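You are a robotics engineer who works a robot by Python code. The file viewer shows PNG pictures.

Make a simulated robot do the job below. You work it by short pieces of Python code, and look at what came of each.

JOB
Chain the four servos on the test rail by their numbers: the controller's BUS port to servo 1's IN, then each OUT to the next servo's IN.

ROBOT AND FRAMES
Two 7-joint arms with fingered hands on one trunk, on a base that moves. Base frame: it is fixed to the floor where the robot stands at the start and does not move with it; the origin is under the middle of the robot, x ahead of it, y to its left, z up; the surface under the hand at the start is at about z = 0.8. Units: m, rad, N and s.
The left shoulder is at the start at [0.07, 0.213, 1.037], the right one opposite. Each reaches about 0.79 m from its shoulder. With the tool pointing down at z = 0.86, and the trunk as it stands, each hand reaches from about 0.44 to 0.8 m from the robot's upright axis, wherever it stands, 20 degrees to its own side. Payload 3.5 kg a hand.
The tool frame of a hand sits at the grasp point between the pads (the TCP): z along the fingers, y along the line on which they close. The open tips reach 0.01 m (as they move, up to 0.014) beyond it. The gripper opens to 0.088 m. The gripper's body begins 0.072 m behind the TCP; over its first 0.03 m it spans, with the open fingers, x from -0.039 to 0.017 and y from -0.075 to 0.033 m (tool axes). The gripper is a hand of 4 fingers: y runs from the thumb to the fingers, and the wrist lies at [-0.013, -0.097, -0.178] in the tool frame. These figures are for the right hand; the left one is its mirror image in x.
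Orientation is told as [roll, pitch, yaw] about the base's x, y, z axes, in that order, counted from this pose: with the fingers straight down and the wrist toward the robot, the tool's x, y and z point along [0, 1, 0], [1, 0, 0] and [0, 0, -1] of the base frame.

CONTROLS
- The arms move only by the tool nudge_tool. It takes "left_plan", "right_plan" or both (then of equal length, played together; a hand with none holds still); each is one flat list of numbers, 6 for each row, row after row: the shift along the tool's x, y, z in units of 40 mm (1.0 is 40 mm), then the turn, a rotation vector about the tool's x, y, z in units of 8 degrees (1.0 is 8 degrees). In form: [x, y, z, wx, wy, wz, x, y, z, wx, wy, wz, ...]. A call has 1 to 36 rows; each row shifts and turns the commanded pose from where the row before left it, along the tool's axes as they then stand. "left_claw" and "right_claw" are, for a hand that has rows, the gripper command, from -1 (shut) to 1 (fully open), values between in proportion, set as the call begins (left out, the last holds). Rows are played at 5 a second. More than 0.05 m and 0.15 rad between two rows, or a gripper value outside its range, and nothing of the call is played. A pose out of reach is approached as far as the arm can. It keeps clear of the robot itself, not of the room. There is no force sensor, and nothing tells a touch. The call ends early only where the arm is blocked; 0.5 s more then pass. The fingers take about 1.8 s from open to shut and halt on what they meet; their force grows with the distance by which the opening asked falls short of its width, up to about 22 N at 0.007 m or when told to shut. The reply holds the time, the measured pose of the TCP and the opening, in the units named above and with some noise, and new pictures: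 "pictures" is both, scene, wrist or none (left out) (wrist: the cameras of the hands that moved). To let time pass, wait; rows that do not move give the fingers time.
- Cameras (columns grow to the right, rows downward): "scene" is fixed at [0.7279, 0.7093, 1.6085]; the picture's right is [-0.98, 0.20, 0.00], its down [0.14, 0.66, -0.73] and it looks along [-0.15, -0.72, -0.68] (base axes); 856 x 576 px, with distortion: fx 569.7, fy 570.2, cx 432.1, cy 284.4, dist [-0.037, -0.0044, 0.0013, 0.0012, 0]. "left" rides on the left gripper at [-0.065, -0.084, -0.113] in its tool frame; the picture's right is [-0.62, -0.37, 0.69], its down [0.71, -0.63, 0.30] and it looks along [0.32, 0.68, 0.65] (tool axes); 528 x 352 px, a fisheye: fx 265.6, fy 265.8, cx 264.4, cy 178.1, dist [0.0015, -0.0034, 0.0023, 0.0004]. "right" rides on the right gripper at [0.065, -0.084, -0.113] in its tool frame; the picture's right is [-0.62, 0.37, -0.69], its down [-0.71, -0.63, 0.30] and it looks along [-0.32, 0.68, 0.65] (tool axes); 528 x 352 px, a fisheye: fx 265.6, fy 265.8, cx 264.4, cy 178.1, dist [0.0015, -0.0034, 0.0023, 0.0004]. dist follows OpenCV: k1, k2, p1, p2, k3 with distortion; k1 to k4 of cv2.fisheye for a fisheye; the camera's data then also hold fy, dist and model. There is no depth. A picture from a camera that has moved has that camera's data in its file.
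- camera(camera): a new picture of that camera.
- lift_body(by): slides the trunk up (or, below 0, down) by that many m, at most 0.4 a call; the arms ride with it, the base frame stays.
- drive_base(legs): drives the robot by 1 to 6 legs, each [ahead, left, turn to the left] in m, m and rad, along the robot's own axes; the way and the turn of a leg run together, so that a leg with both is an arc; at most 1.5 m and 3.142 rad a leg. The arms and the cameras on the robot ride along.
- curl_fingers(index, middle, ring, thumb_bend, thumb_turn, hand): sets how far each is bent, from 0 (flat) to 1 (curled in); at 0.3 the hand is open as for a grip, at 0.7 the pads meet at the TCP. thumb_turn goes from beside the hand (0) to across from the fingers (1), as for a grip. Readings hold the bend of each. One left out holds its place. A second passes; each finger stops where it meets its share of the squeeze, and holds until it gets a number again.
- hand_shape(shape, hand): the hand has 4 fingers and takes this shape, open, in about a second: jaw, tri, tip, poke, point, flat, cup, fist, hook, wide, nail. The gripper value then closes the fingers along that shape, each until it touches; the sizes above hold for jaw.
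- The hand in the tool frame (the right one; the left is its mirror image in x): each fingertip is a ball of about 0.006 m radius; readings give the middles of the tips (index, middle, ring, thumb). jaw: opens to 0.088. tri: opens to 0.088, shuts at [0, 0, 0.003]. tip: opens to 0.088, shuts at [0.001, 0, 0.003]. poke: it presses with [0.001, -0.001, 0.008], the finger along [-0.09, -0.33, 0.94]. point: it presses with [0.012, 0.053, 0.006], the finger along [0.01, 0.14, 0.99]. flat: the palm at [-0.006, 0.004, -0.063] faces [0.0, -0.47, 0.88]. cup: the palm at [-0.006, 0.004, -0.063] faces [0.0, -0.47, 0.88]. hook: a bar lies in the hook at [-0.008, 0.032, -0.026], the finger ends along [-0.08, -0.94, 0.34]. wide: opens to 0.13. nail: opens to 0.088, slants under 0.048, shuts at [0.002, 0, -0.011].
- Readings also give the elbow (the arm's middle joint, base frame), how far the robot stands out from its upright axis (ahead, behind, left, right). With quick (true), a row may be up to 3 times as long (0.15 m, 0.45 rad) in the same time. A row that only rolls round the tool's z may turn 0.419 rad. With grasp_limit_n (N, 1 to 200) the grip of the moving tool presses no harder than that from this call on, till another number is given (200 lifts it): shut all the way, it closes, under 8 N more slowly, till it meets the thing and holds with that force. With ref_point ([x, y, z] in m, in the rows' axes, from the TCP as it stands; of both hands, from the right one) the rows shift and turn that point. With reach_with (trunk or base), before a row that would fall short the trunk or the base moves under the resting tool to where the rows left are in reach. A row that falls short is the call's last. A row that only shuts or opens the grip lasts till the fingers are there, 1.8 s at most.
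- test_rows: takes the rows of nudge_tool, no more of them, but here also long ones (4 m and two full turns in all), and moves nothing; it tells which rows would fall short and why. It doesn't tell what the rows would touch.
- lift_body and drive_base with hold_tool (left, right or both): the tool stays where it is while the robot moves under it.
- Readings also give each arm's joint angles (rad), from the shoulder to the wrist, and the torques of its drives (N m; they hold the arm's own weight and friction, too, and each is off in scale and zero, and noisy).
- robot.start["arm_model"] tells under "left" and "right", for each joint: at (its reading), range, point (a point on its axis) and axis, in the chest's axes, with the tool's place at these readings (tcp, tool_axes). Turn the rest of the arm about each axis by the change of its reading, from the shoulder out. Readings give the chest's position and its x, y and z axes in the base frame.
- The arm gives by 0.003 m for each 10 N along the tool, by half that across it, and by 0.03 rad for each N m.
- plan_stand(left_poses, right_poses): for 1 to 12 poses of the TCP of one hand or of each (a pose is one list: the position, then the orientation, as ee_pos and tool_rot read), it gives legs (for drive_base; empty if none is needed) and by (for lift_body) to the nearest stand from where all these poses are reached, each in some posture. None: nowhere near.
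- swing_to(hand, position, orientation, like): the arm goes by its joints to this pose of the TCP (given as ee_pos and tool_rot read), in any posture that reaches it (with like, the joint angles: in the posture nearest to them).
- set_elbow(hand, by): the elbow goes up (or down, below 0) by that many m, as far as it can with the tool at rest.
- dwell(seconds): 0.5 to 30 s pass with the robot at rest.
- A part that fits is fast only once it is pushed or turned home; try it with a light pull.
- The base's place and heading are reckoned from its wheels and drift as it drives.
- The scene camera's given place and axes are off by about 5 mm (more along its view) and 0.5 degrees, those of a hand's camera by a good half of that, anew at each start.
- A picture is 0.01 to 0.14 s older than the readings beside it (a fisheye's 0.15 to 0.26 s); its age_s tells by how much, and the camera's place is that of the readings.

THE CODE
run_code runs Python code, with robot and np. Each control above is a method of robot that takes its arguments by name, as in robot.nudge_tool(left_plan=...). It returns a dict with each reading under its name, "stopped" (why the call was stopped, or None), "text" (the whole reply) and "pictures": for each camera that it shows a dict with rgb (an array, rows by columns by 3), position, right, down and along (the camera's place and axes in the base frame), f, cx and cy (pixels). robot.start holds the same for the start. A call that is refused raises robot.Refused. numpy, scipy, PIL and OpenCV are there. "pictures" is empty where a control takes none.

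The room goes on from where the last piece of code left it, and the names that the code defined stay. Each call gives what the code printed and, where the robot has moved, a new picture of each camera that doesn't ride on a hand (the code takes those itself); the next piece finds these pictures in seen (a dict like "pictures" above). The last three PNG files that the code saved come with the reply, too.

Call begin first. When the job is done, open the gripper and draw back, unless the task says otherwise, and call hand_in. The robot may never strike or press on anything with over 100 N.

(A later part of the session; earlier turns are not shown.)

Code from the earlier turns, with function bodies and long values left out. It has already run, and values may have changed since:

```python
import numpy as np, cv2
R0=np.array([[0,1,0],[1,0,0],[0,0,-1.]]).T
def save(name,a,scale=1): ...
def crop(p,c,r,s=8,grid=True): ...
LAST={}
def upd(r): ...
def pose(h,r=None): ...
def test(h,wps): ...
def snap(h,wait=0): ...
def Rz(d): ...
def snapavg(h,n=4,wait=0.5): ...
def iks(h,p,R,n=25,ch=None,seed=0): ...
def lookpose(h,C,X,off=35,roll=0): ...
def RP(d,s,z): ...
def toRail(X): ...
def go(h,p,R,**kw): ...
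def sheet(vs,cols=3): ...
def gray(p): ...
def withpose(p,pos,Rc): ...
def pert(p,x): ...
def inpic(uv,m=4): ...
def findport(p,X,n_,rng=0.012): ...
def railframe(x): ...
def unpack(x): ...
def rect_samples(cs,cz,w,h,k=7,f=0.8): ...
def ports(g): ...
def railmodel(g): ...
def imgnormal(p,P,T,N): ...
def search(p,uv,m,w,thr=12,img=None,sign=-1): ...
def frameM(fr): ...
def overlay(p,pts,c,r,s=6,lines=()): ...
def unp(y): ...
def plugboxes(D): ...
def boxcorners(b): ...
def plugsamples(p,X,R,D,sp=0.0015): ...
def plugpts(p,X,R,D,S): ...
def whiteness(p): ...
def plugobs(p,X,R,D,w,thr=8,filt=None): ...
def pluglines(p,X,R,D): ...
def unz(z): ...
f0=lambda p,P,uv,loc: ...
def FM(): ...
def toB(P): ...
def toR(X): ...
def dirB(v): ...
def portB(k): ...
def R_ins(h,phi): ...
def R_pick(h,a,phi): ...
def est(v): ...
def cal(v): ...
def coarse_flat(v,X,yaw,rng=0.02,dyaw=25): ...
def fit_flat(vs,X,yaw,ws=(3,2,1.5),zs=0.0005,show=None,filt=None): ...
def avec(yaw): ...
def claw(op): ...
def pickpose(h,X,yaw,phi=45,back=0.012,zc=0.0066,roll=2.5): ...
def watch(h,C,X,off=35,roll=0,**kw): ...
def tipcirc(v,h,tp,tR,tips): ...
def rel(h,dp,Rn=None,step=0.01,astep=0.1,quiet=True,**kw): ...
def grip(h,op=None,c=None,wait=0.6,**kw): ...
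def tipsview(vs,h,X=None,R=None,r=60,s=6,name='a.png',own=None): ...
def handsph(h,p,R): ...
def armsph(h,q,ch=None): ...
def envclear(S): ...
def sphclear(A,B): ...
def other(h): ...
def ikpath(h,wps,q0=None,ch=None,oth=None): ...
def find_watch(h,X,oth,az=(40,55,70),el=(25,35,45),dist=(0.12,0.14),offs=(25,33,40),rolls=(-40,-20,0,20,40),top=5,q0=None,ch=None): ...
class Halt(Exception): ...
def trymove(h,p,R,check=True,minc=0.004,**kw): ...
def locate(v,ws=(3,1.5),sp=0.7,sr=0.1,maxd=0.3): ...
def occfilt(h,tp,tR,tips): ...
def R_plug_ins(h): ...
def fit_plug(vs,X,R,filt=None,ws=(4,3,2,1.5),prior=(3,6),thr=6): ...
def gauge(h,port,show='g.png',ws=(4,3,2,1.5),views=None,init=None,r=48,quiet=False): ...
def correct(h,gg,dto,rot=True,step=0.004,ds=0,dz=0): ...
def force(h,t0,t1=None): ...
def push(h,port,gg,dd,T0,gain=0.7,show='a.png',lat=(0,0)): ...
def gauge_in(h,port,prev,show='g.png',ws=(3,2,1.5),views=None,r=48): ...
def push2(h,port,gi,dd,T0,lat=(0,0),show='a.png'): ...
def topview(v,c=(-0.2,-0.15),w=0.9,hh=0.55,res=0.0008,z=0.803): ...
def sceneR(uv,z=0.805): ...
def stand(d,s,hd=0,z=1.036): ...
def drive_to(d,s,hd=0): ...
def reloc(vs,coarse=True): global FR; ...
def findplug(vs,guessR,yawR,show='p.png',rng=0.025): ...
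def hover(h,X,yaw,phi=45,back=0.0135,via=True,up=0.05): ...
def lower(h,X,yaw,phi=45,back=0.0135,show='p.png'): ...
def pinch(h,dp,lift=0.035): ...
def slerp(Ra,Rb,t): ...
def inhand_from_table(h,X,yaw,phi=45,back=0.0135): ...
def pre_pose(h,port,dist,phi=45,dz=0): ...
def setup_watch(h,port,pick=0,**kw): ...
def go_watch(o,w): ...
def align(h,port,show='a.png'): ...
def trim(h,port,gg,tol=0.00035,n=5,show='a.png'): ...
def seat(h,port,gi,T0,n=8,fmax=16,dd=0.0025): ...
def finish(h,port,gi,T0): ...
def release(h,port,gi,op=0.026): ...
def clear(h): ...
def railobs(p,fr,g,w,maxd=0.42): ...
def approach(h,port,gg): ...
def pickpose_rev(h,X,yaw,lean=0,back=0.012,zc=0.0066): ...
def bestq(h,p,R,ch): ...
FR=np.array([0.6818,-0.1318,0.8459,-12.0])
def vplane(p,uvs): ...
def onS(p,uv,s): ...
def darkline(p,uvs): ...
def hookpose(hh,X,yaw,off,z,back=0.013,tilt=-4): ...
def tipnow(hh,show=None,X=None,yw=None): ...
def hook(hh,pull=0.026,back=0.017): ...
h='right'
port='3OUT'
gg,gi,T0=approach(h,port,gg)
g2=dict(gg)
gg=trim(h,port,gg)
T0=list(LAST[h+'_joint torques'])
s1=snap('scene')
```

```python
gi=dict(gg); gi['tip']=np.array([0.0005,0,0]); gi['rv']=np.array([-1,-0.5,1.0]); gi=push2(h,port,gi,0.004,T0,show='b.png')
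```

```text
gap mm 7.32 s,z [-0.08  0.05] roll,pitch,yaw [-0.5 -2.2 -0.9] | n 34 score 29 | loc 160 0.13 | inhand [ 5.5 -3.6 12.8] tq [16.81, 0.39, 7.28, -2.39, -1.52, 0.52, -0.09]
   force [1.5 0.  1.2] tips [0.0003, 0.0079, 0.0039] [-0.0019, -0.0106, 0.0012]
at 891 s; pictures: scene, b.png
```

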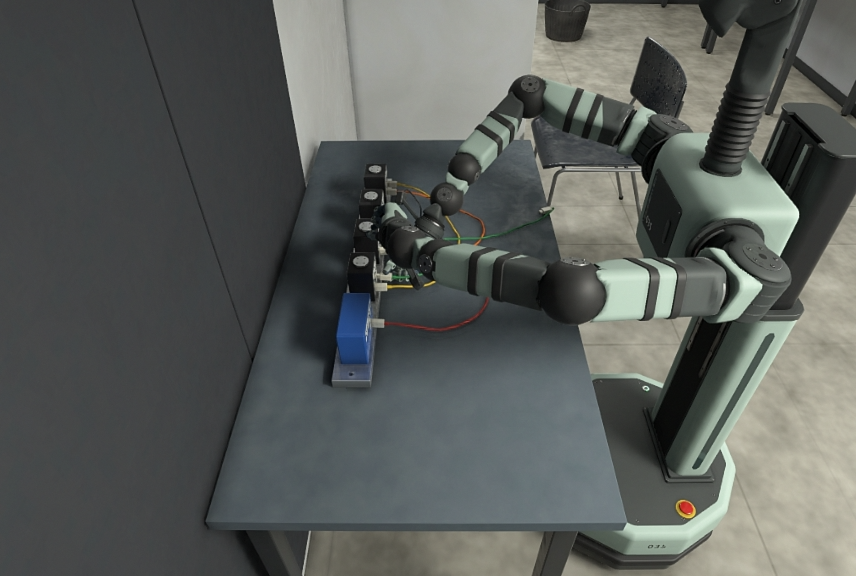

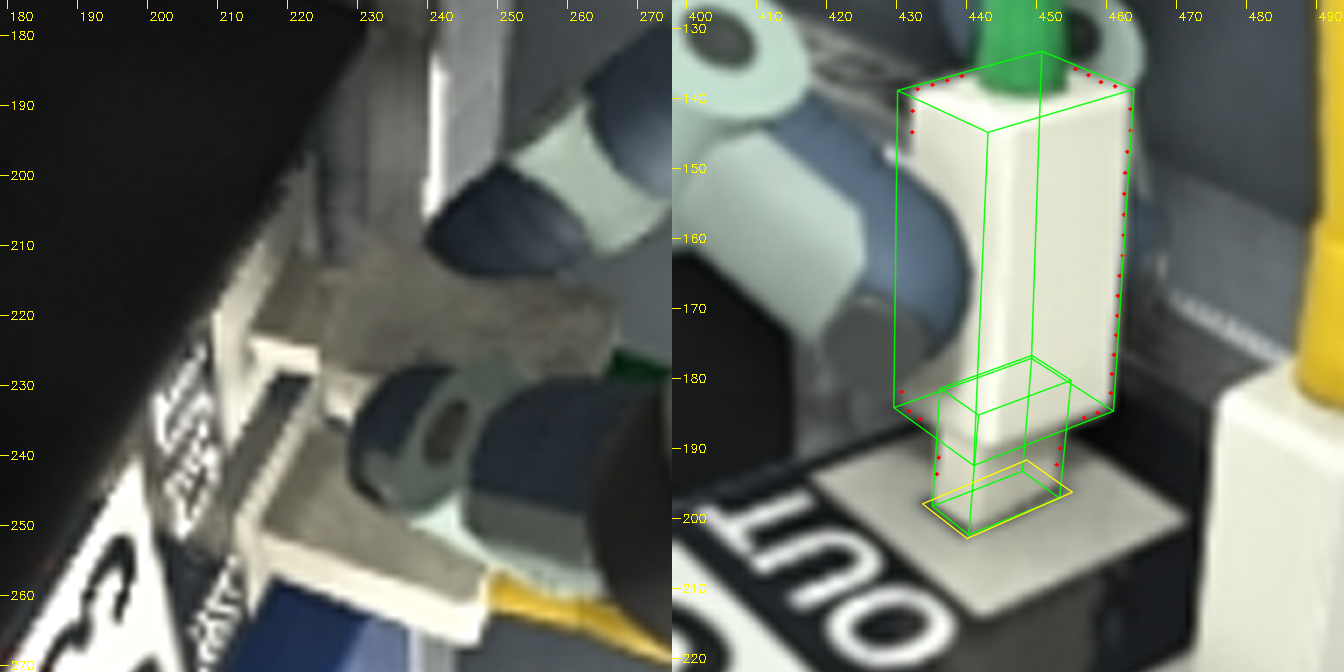

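```python
gi=push2(h,port,gi,0.002,T0,lat=(0.0001,0),show='b.png')
s1=snap('scene'); save('p.png',crop(s1,(530,215),30,8))
```

```text
gap mm 6.86 s,z [-0.12  0.09] roll,pitch,yaw [-0.8 -5.  -2.3] | n 34 score 27 | loc 160 0.12 | inhand [ 4.7 -3.6 12.2] tq [16.76, 0.15, 7.61, -3.45, -1.73, 0.79, -0.08]
   force [4.9 1.9 0.3] tips [0.0003, 0.0079, 0.0039] [-0.0033, -0.01, 0.0026]
at 893 s; pictures: scene, b.png, p.png
```

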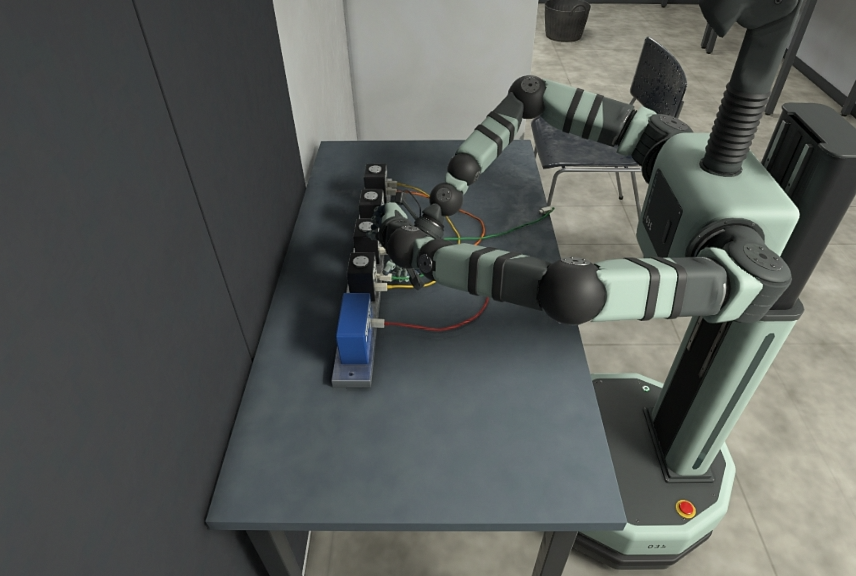

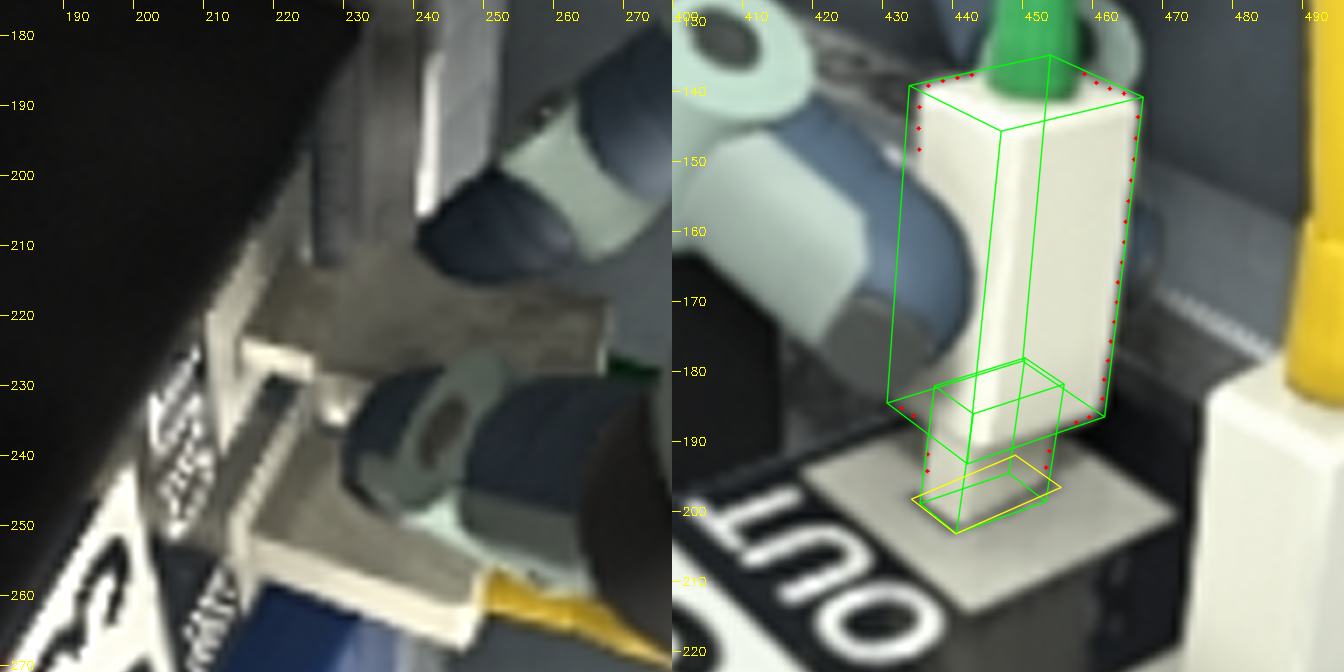

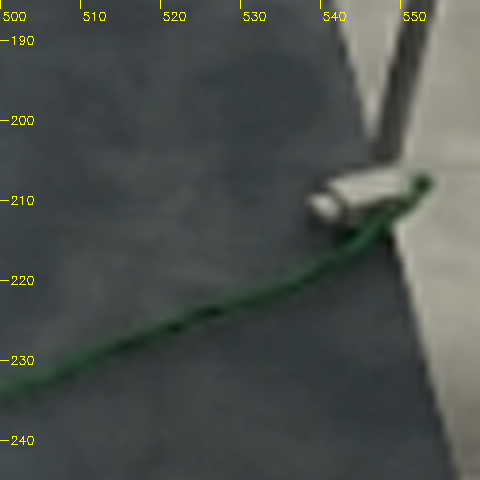

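```python
rel(h,dirB([-0.0045,0,0]),step=0.002)
rel('left',dirB([-0.04,0.08,0.08]),step=0.04)
trymove('left',toB([-0.14,0.30,1.06]),Rz(FR[3]-45)@R0,step=0.04,astep=0.14)
Ri=R_ins(h,45)
rel(h,dirB([-0.006,0,0.004]),step=0.004)
trymove(h,toB([-0.04,-0.03,0.93]),Ri,step=0.015,check=False)
s1=snap('scene')
trymove(h,toB([-0.06,0.0,1.09]),Ri,step=0.015)
s2=snap('scene'); save('p.png',np.hstack([crop(s,(515,225),50,6) for s in (s1,s2)])); print(LAST['right_opening'],LAST['right_fingertips'])
```

```text
left at [0.6056 0.2008 1.0605] err mm [-1.1  1.4  0.5] deg [-0.3  0.3  0.2] open 0.007 t 898.5
right at [ 0.6369 -0.1421  0.9279] err mm [ 0.2  2.  -2.1] deg [-0.4  0.4  0.1] open 0.0011 t 901.0
right at [ 0.6222 -0.1124  1.093 ] err mm [-1.1 -1.8  3. ] deg [ 0.   0.  -0.3] open 0.0011 t 903.9
0.0011 [[0.001, 0.0071, 0.0038], [-0.0073, -0.0022, -0.0493], [-0.0207, -0.0038, -0.0547], [-0.002, -0.0127, 0.0026]]
at 904 s; pictures: scene, p.png
```

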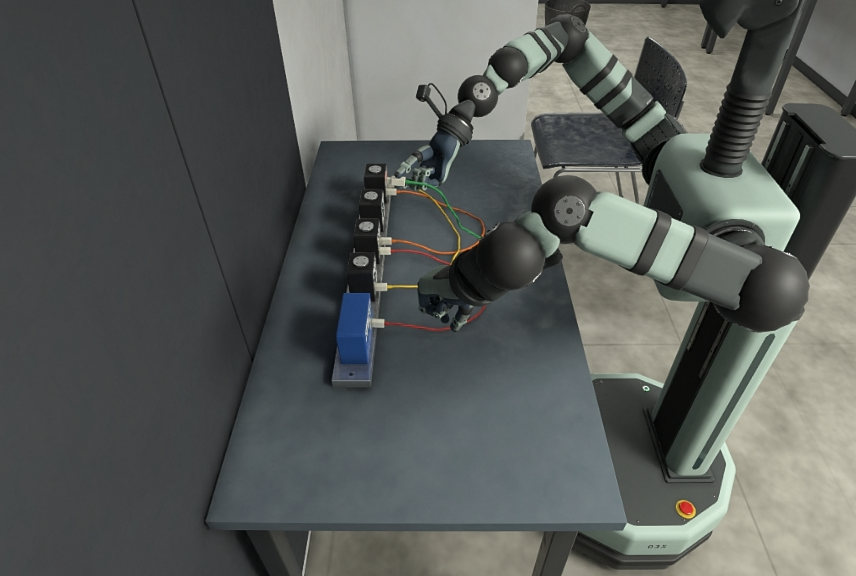

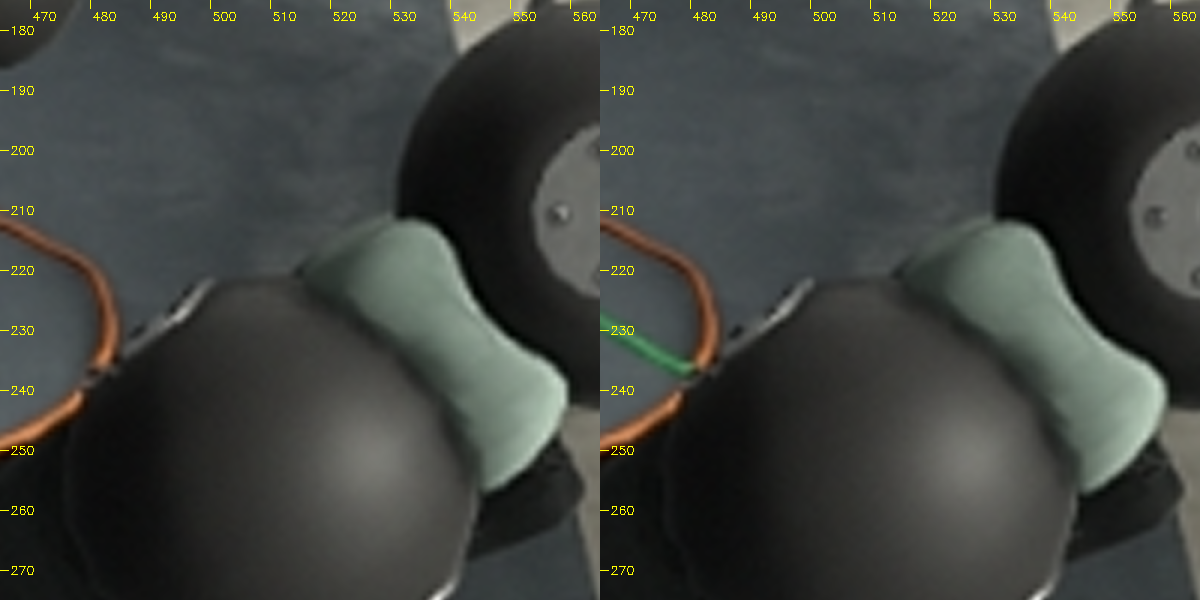

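```python
trymove('left',toB([-0.15,0.40,0.98]),Rz(FR[3]-55)@R0,step=0.04)
a=snap('right',0.5); c=snap('left'); s2=snap('scene'); save('a.png',np.hstack([a['rgb'],c['rgb']]),1.5)
save('p.png',np.hstack([crop(s2,(515,225),50,6),crop(a,(240,220),50,6)]))
```

```text
left at [0.6176 0.2971 0.9772] err mm [ 0.2 -2.2 -2.8] deg [ 0.3 -0.1  0.1] open 0.007 t 905.6
at 906 s; pictures: scene, a.png, p.png
```

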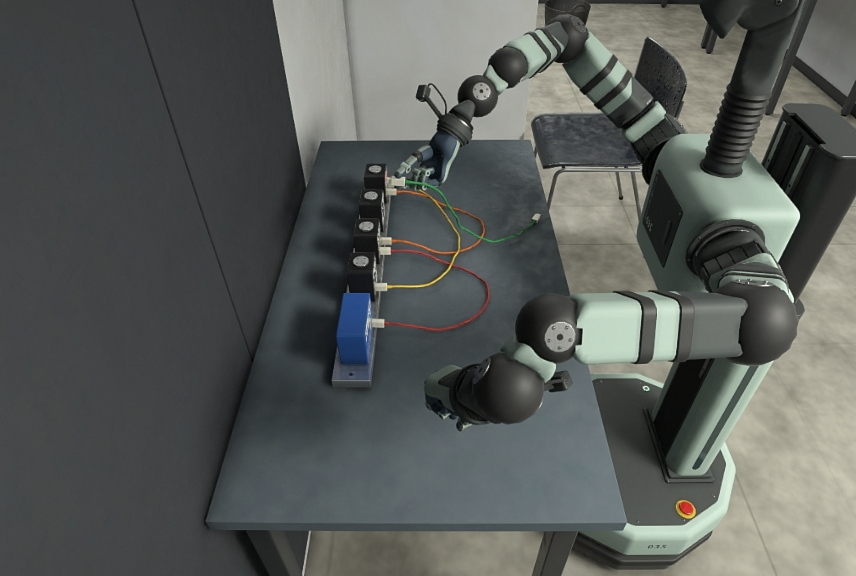

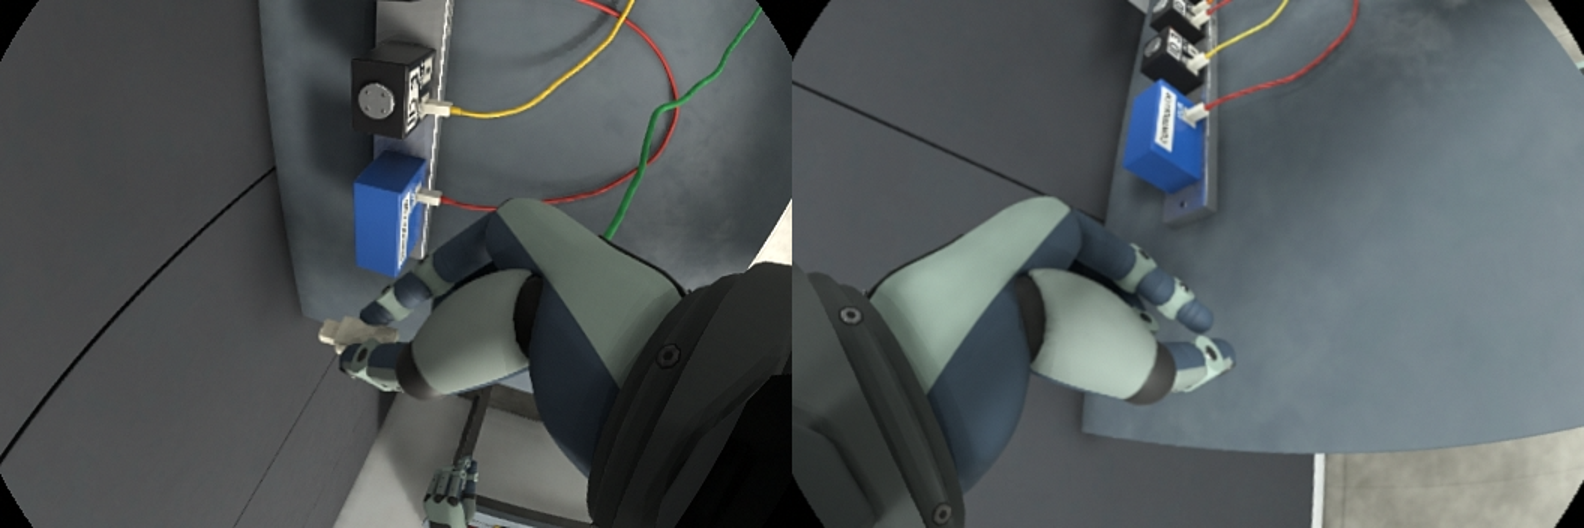

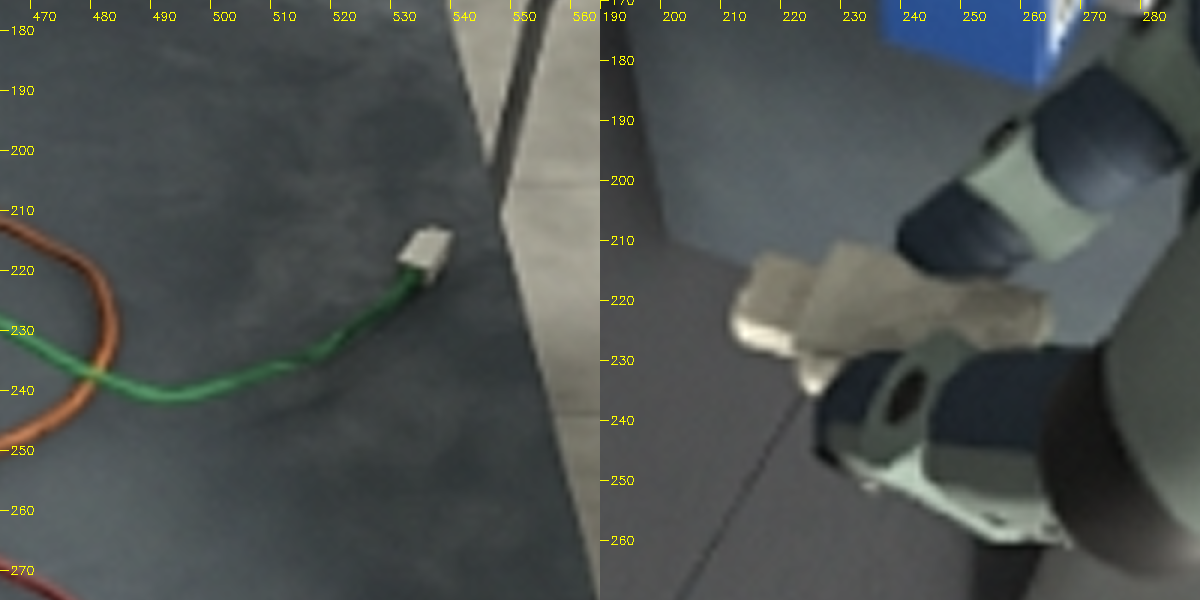

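```python
r=upd(robot.lift_body(by=0.22,hold_tool='right')); print(r['stopped'],toR(r['right_ee_pos']),r['right_opening'],r['chest position'])
Rq=Rz(-15)@Ri
wps=[(toB([-0.10,-0.06,1.20]),Ri),(toB([-0.16,-0.14,1.30]),Ri),(toB([-0.20,-0.20,1.37]),Rq),(toB([-0.20,-0.22,1.42]),Rq)]
print(test(h,wps)[:200],ikpath(h,wps))
```

```text
None [-0.0608 -0.0022  1.0916] 0.0011 [0.0344, -0.0049, 1.2513]
every row is in reach
right fingertips at the last pose, as now bent (base frame): [[0.443, -0.299, 1.411], [0.39, -0.308, 1.421], [0.38, -0.296, 1.422], [0.441, -0.296, 1.432]] (array([ 2.8848,  1.0183,  1.2206,  1.9711,  1.1571, -0.4659,  2.2812]), np.float64(7.221514926612096e-05), np.float64(0.08223610395213132), np.float64(0.19828720119559443), np.float64(0.3826411227329146))
at 910 s; pictures: scene
```

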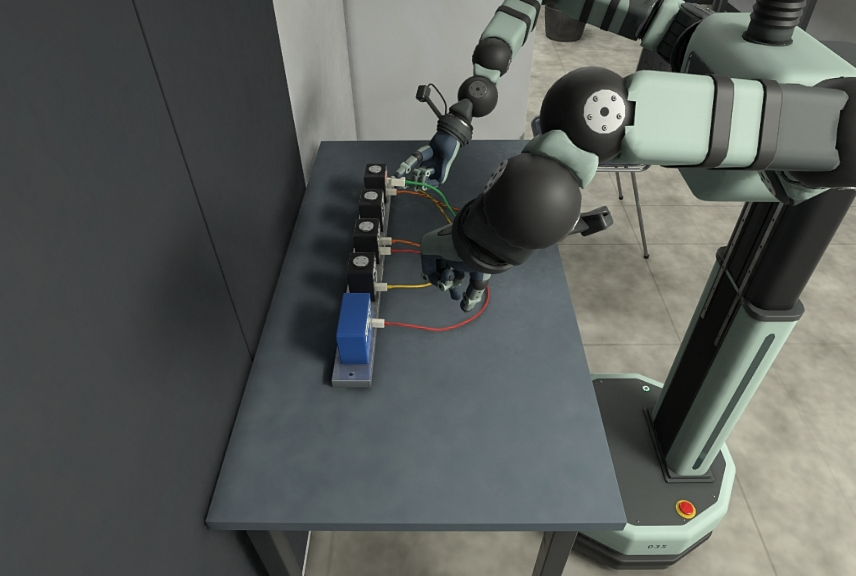

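```python
trymove('left',toB([-0.15,0.44,1.0]),Rz(FR[3]-50)@R0,step=0.04)
ims=[]
for p,R in wps:
    trymove(h,p,R,step=0.012,astep=0.05); ims.append(snap('scene')['rgb'][100:300,400:600])
upd(robot.dwell(seconds=1.5)); save('p.png',np.hstack(ims),2); print(LAST['right_fingertips'])
```

```text
left at [0.6228 0.3356 1.0005] err mm [-2.8 -2.9  0.5] deg [-0.1  0.  -0.5] open 0.007 t 916.1
right at [ 0.5701 -0.1618  1.1988] err mm [-1.7 -0.7 -1.2] deg [-0.  -0.2 -0.3] open 0.0011 t 919.0
right at [ 0.4975 -0.2295  1.3006] err mm [ 0.8 -2.4  0.6] deg [-0.  -0.2  0.3] open 0.0011 t 922.4
right at [ 0.4434 -0.2764  1.3703] err mm [-1.8  1.2  0.3] deg [0.3 0.2 0.1] open 0.0011 t 925.3
right at [ 0.4418 -0.2969  1.4194] err mm [ 0.7  0.3 -0.6] deg [-0.3 -0.1  0.2] open 0.0011 t 927.3
[[0.001, 0.0071, 0.0038], [-0.0073, -0.0022, -0.0493], [-0.0207, -0.0038, -0.0547], [-0.0018, -0.0129, 0.0036]]
at 929 s; pictures: scene, p.png
```

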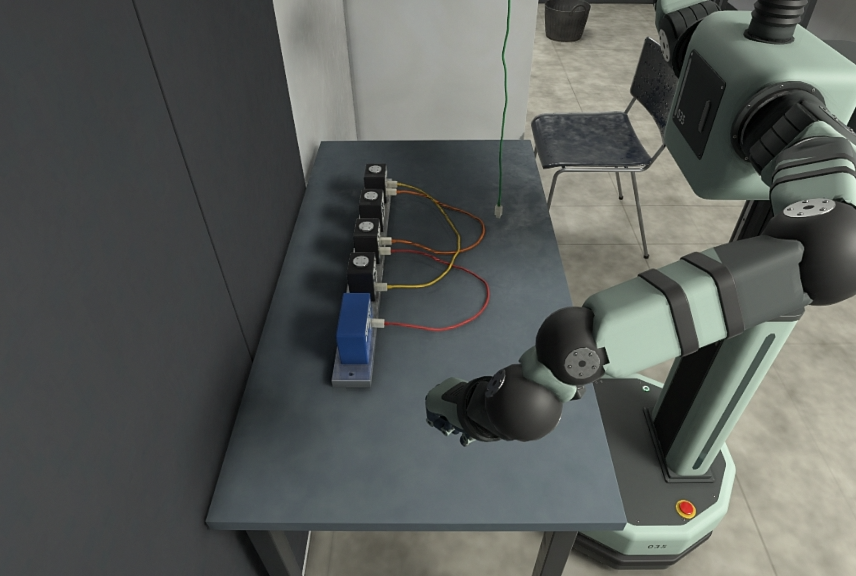

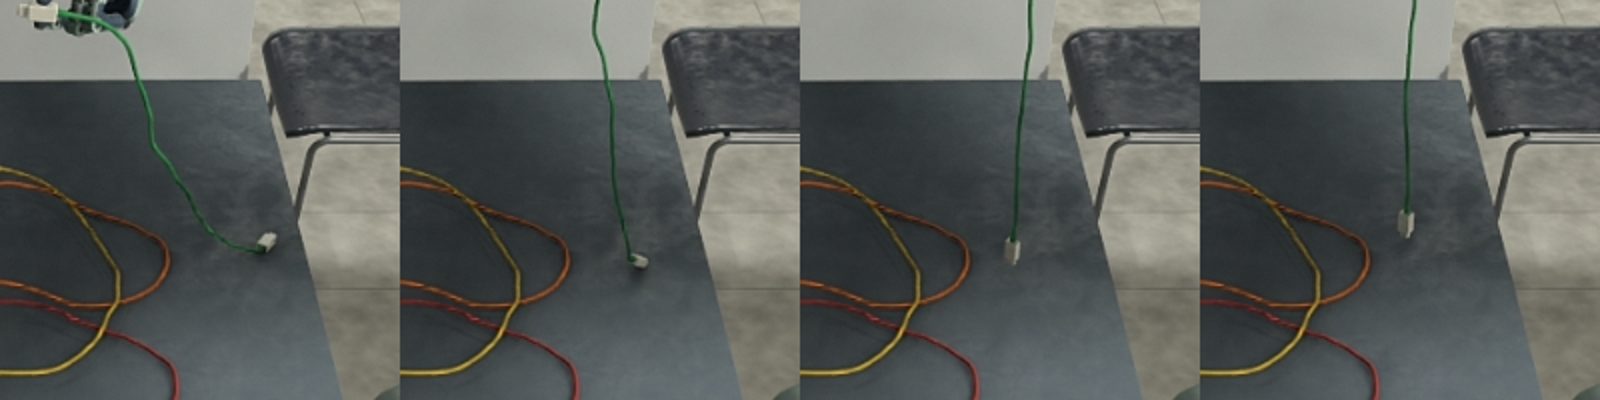

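```python
r=upd(robot.drive_base(legs=[[0,-0.20,0]])); x,y,t=r['robot x, y, heading']; print(r['stopped'],toR([x,y,0]),np.degrees(t)-FR[3],toR(r['right_ee_pos']),toR(r['left_ee_pos']))
trymove(h,toB([-0.11,-0.50,1.39]),Rq,step=0.008)
upd(robot.dwell(seconds=2))
wps=[(toB([-0.11,-0.49,1.335]),Rq),(toB([-0.11,-0.37,1.27]),Rq),(toB([-0.10,-0.22,1.16]),Ri),(toB([-0.09,-0.12,1.05]),Ri)]
print(test(h,wps)[:200],ikpath(h,wps))
s2=snap('scene'); save('p.png',crop(s2,(460,165),50,6))
```

```text
None [-0.6671 -0.2188  0.    ] -0.5161493535790029 [-0.2002 -0.4228  1.4189] [-0.1495  0.2335  1.0012]
right at [ 0.4723 -0.5896  1.3907] err mm [0.7 0.1 0.7] deg [-0.1 -0.1 -0.3] open 0.0011 t 936.4
every row is in reach
right fingertips at the last pose, as now bent (base frame): [[0.574, -0.222, 1.041], [0.525, -0.244, 1.052], [0.512, -0.235, 1.053], [0.571, -0.22, 1.062]] (array([1.7437, 0.2355, 1.0917, 1.6876, 0.3437, 0.4201, 2.0915]), np.float64(9.145252476603705e-05), np.float64(0.4098877462396757), np.float64(0.14871940991385432), np.float64(0.3065632558289869))
at 939 s; pictures: scene, p.png
```

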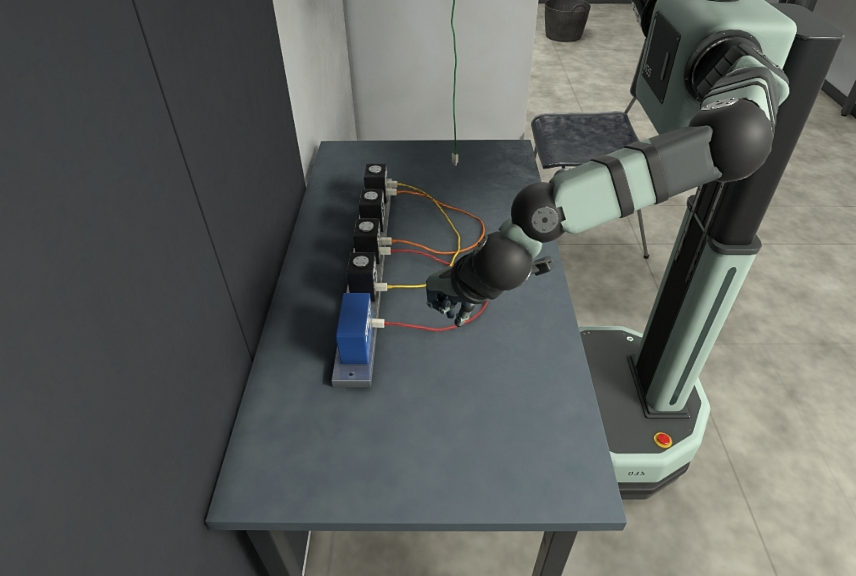

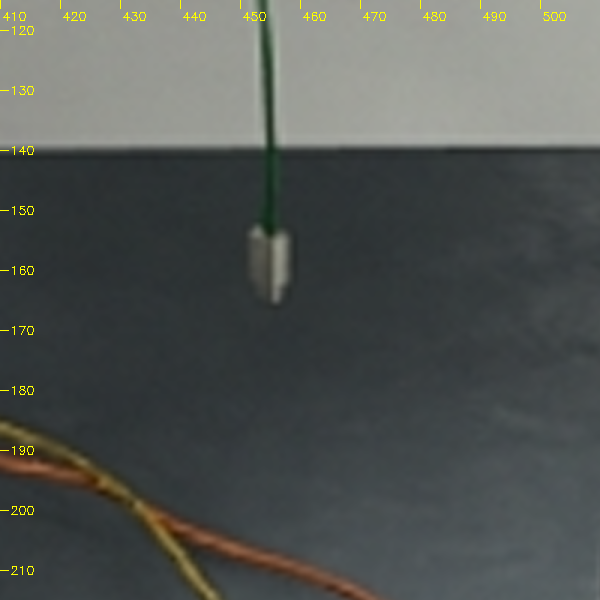

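```python
wps=[(toB([-0.11,-0.485,1.335]),Rq),(toB([-0.11,-0.36,1.28]),Rq),(toB([-0.10,-0.20,1.19]),Ri)]
ims=[]
for i,(p,R) in enumerate(wps):
    trymove(h,p,R,step=0.008 if i==0 else 0.012,astep=0.05); ims.append(crop(snap('scene'),(460,172),40,5))
save('p.png',np.hstack(ims))
```

```text
right at [ 0.4745 -0.575   1.3355] err mm [-0.2  0.   0.5] deg [-0.1 -0.1 -0.1] open 0.0011 t 941.2
right at [ 0.4999 -0.4525  1.2801] err mm [-0.5  0.2  0.1] deg [-0.  -0.  -0.3] open 0.0011 t 945.1
right at [ 0.5439 -0.2968  1.1883] err mm [ 0.9  1.4 -1.7] deg [0.1 0.4 0.2] open 0.0011 t 949.5
at 950 s; pictures: scene, p.png
```

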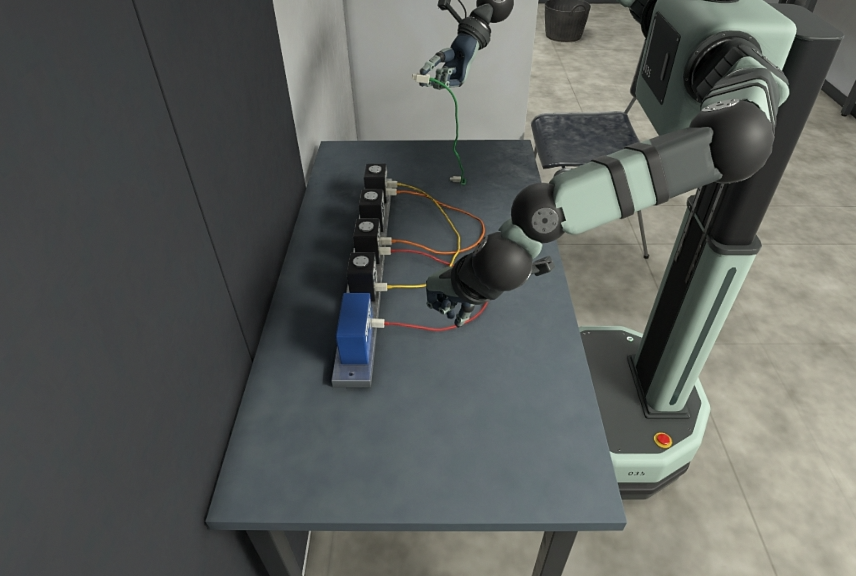

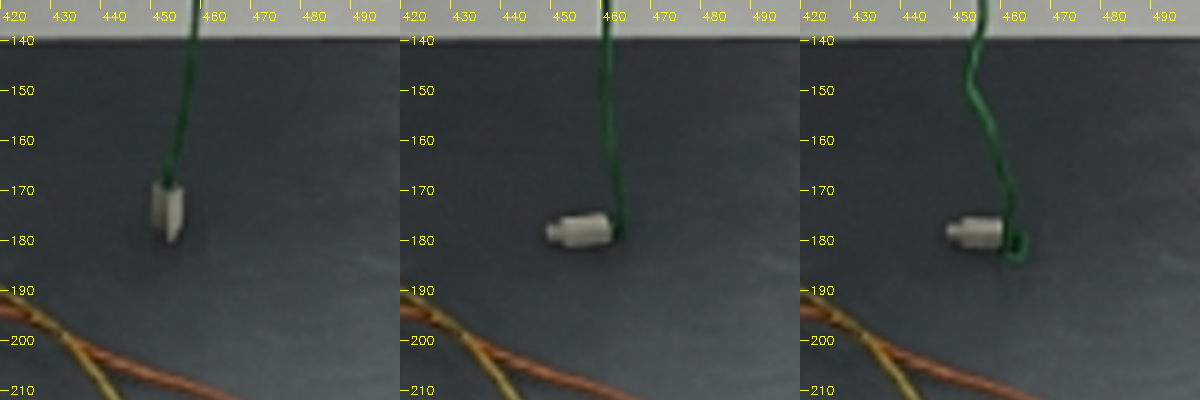

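```python
trymove(h,toB([-0.09,-0.07,1.08]),Ri,step=0.012)
trymove('left',toB([-0.15,0.25,1.08]),pose('left')[1])
r=upd(robot.lift_body(by=-0.215,hold_tool='both')); print(r['stopped'],toR(r['right_ee_pos']),toR(r['left_ee_pos']),r['chest position'])
x,y,t=LAST['robot x, y, heading']; v=Rz(-np.degrees(t))@(toB([-0.662,-0.02,0])-[x,y,0]); print(v)
r=upd(robot.drive_base(legs=[[float(v[0]),float(v[1]),0]],hold_tool='right')); x,y,t=r['robot x, y, heading']
print(r['stopped'],toR([x,y,0]),np.degrees(t)-FR[3],'R',toR(r['right_ee_pos']),'L',toR(r['left_ee_pos']),r['right_opening'],r['right_joint angles'])
ims=[crop(snap('scene'),(460,182),40,5)]
for s_,z_ in ((-0.01,1.04),(0.03,1.02)):
    trymove(h,toB([-0.10,s_,z_]),Ri,step=0.01); ims.append(crop(snap('scene'),(460,182),40,5))
save('p.png',np.hstack(ims))
```

```text
right at [ 0.5797 -0.1744  1.0824] err mm [ 0.2 -1.4  2.4] deg [-0.1 -0.2  0.2] open 0.0011 t 957.0
left at [0.5857 0.1539 1.0813] err mm [-0.9  1.4  1.3] deg [-0.1 -0.  -0. ] open 0.007 t 958.5
None [-0.09   -0.0721  1.0813] [-0.151   0.2511  1.0817] [-0.0098, -0.1994, 1.0412]
[0.0033 0.1987 0.    ]
None [-0.6586 -0.0188  0.    ] -0.4588535740659214 R [-0.0896 -0.0717  1.0808] L [-0.145   0.451   1.0808] 0.0011 [2.26, 0.724, 1.316, 1.855, 0.752, -0.14, 2.142]
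right at [ 0.5828 -0.1114  1.0412] err mm [0.7 0.8 1.2] deg [-0.2 -0.2  0.2] open 0.0011 t 969.8
right at [ 0.5903 -0.0713  1.0207] err mm [-0.   1.8  0.7] deg [-0.   0.3 -0.3] open 0.0011 t 971.8
at 972 s; pictures: scene, p.png
```

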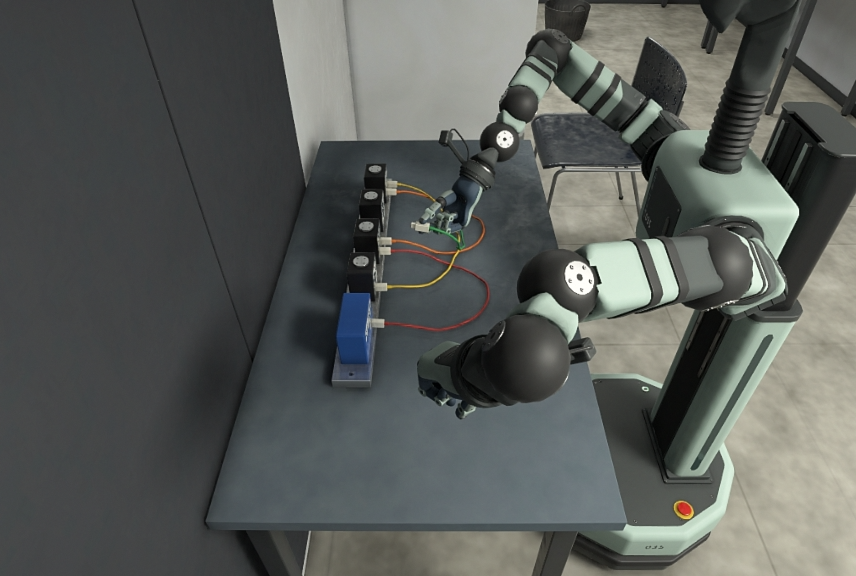

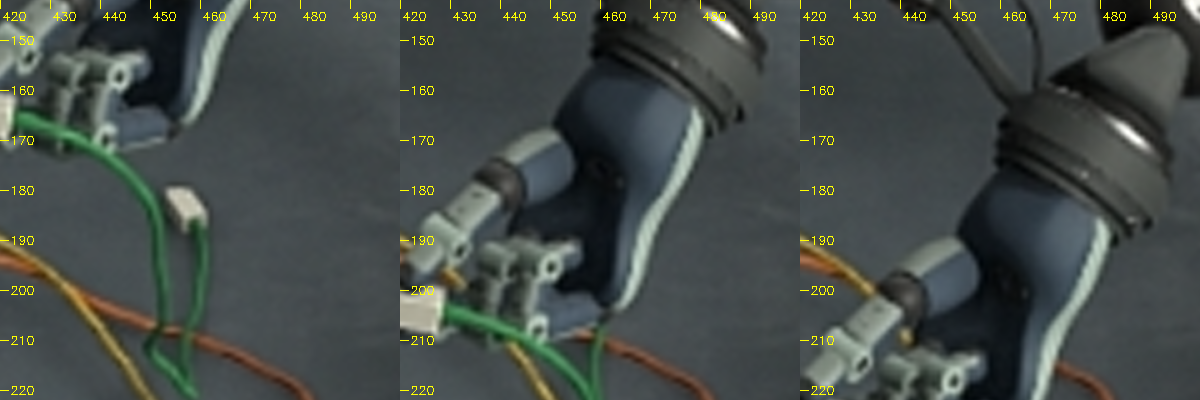

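```python
trymove(h,toB([-0.09,-0.02,0.94]),Ri,step=0.012)
trymove('left',toB([-0.13,0.22,1.04]),Rz(FR[3]-60)@R0,left_claw=-0.85)
a=snapavg('right',3); c=snapavg('left',3,0); save('a.png',np.hstack([a['rgb'],c['rgb']]),1.5)
reloc([a,c])
save('p.png',np.hstack([crop(snap('scene'),(460,200),50,6),crop(a,(240,220),50,6)]))
```

```text
right at [ 0.5892 -0.1251  0.9392] err mm [-0.6 -1.  -0.8] deg [ 0.3 -0.1  0.3] open 0.0011 t 978.1
left at [0.599  0.12   1.0389] err mm [-1.   1.  -1.1] deg [ 0.1  0.2 -0. ] open 0.007 t 980.4
coarse 2 1.0
rail [  0.6816  -0.1219   0.8459 -11.7293] change [-0.45  1.11  0.    0.13] [175, 130] res 0.16 [[0.1, -0.3, -0.7], [-0.1, 0.7, -0.1]]
at 981 s; pictures: scene, a.png, p.png
```

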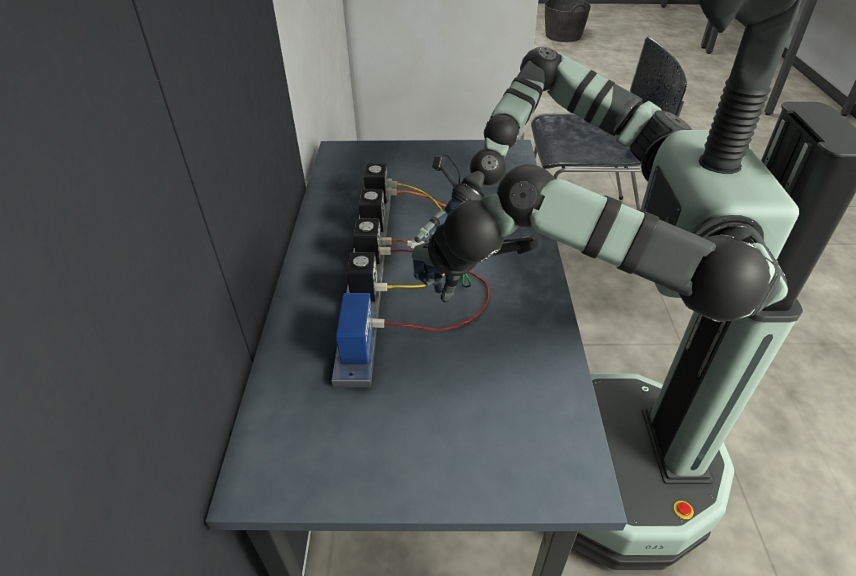

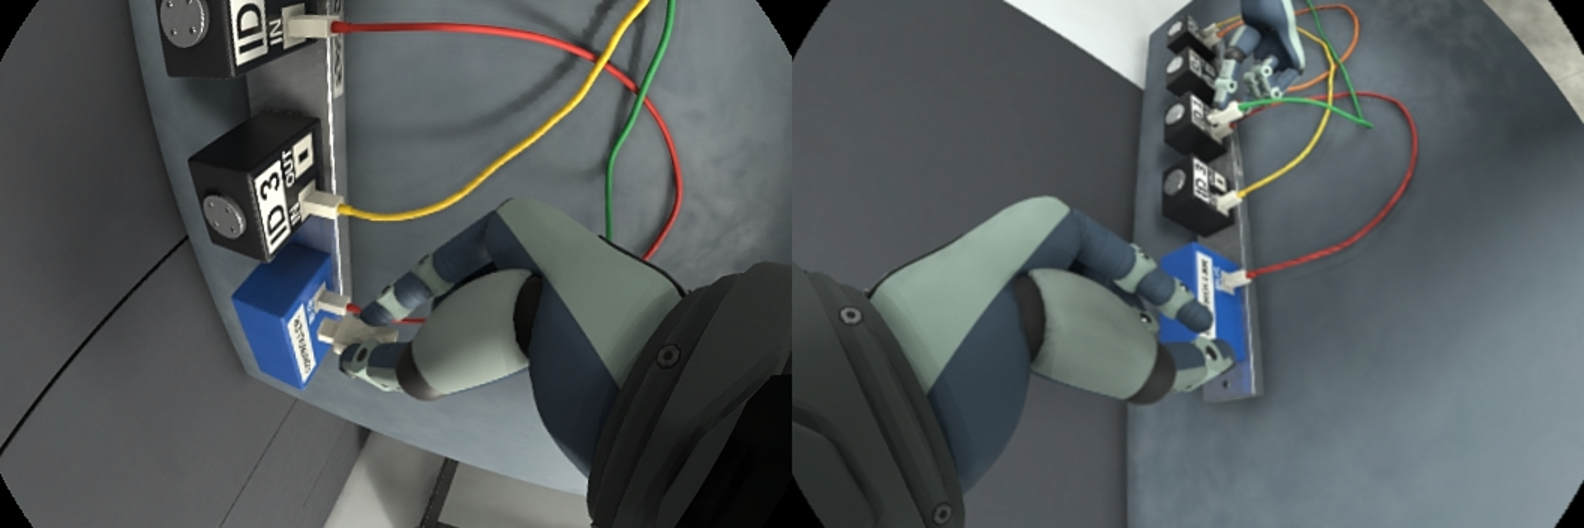

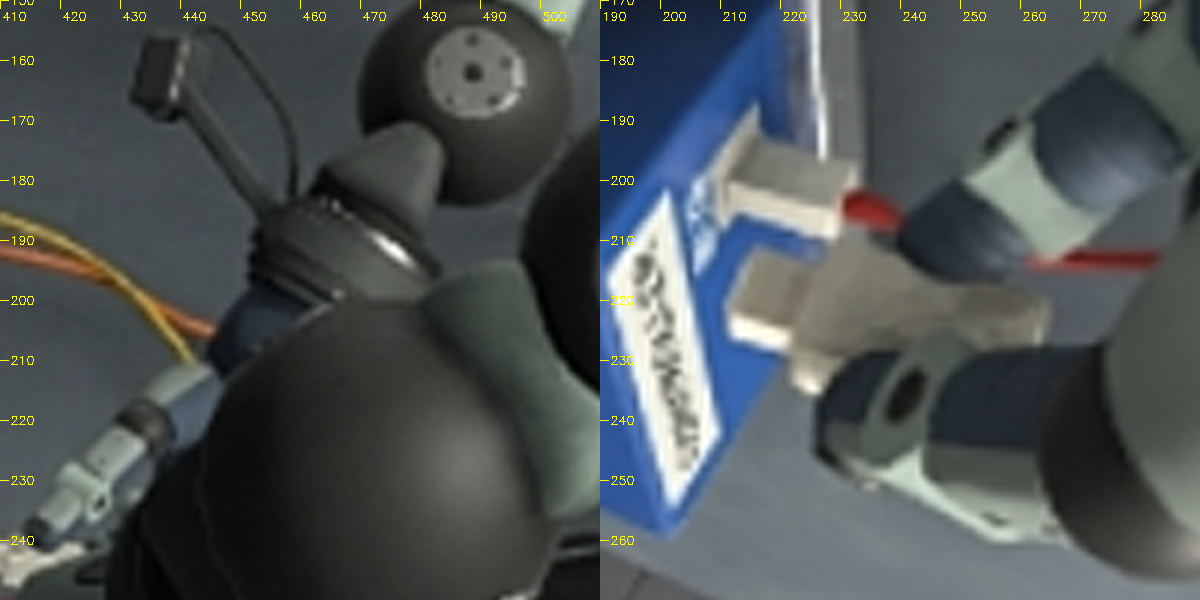

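```python
ow=setup_watch(h,port,top=6,az=(55,62),el=(30,),dist=(0.14,),offs=(40,),rolls=(0,10,20))
pp,Ri=pre_pose(h,port,0.028)
trymove(h,pp+dirB([-0.008,0.004,0.035]),Ri,step=0.012); trymove(h,pp,Ri,step=0.008)
w=[o for o in ow if o[1][0]==55][0]; print(w[1])
go_watch('left',w)
a=snapavg('right',3); c=snapavg('left',3,0); save('a.png',np.hstack([a['rgb'],c['rgb']]),1.5)
reloc([a,c],coarse=False)
gg=gauge(h,port,show='p.png',ws=(7,5,4,3,2,1.5),views=(a,c))
```

```text
(62, 30, 0.14, 40, 0) [ 0.027 -0.047  0.936] [ 1.63  0.37  1.23  1.01 -0.19 -0.57 -2.16] 0.019 0.045
(55, 30, 0.14, 40, 0) [ 0.028 -0.043  0.936] [ 1.67  0.42  1.2   1.16 -0.17 -0.36 -2.15] 0.019 0.042
(62, 30, 0.14, 40, 10) [ 0.013 -0.057  0.939] [ 1.66  0.38  1.2   1.06 -0.19 -0.6  -2.31] 0.022 0.03
(55, 30, 0.14, 40, 10) [ 0.016 -0.053  0.939] [ 1.7   0.42  1.17  1.2  -0.17 -0.39 -2.29] 0.022 0.029
right at [ 0.6278 -0.1477  0.8808] err mm [ 3.  -1.   1.4] deg [-0.2  0.1  0.2] open 0.0011 t 983.3
right at [ 0.629  -0.1506  0.8436] err mm [-2.8  1.7 -0.8] deg [ 0.2 -0.3 -0.3] open 0.0011 t 984.8
(55, 30, 0.14, 40, 0)
left at [ 0.6897 -0.1267  0.988 ] err mm [ 0.8 -0.6  2.2] deg [-0.3  0.   0.1] open 0.007 t 987.1
left at [ 0.7002 -0.1704  0.9349] err mm [-0.2 -1.1 -0.9] deg [ 0.2 -0.2 -0.1] open 0.007 t 988.4
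rail [  0.6831  -0.1232   0.8459 -11.7444] change [ 1.5  -1.36  0.   -0.02] [209, 244] res 0.16 [[0.0, -0.2, -0.8], [-0.3, 0.5, -0.5]]
tip d,s,z mm [-22.98  -0.13   2.23] front [-30.55   0.9    1.25] roll,pitch,yaw [-4.1 -7.1 -7.9] | n [26, 46] res 0.28 | loc 190 0.11 158 0.16 | inhand [ 6.7 -2.9 15.4] tq [14.38, -0.17, 6.9, -0.59, -1.09, 0.11, -0.09]
at 989 s; pictures: scene, a.png, p.png
```

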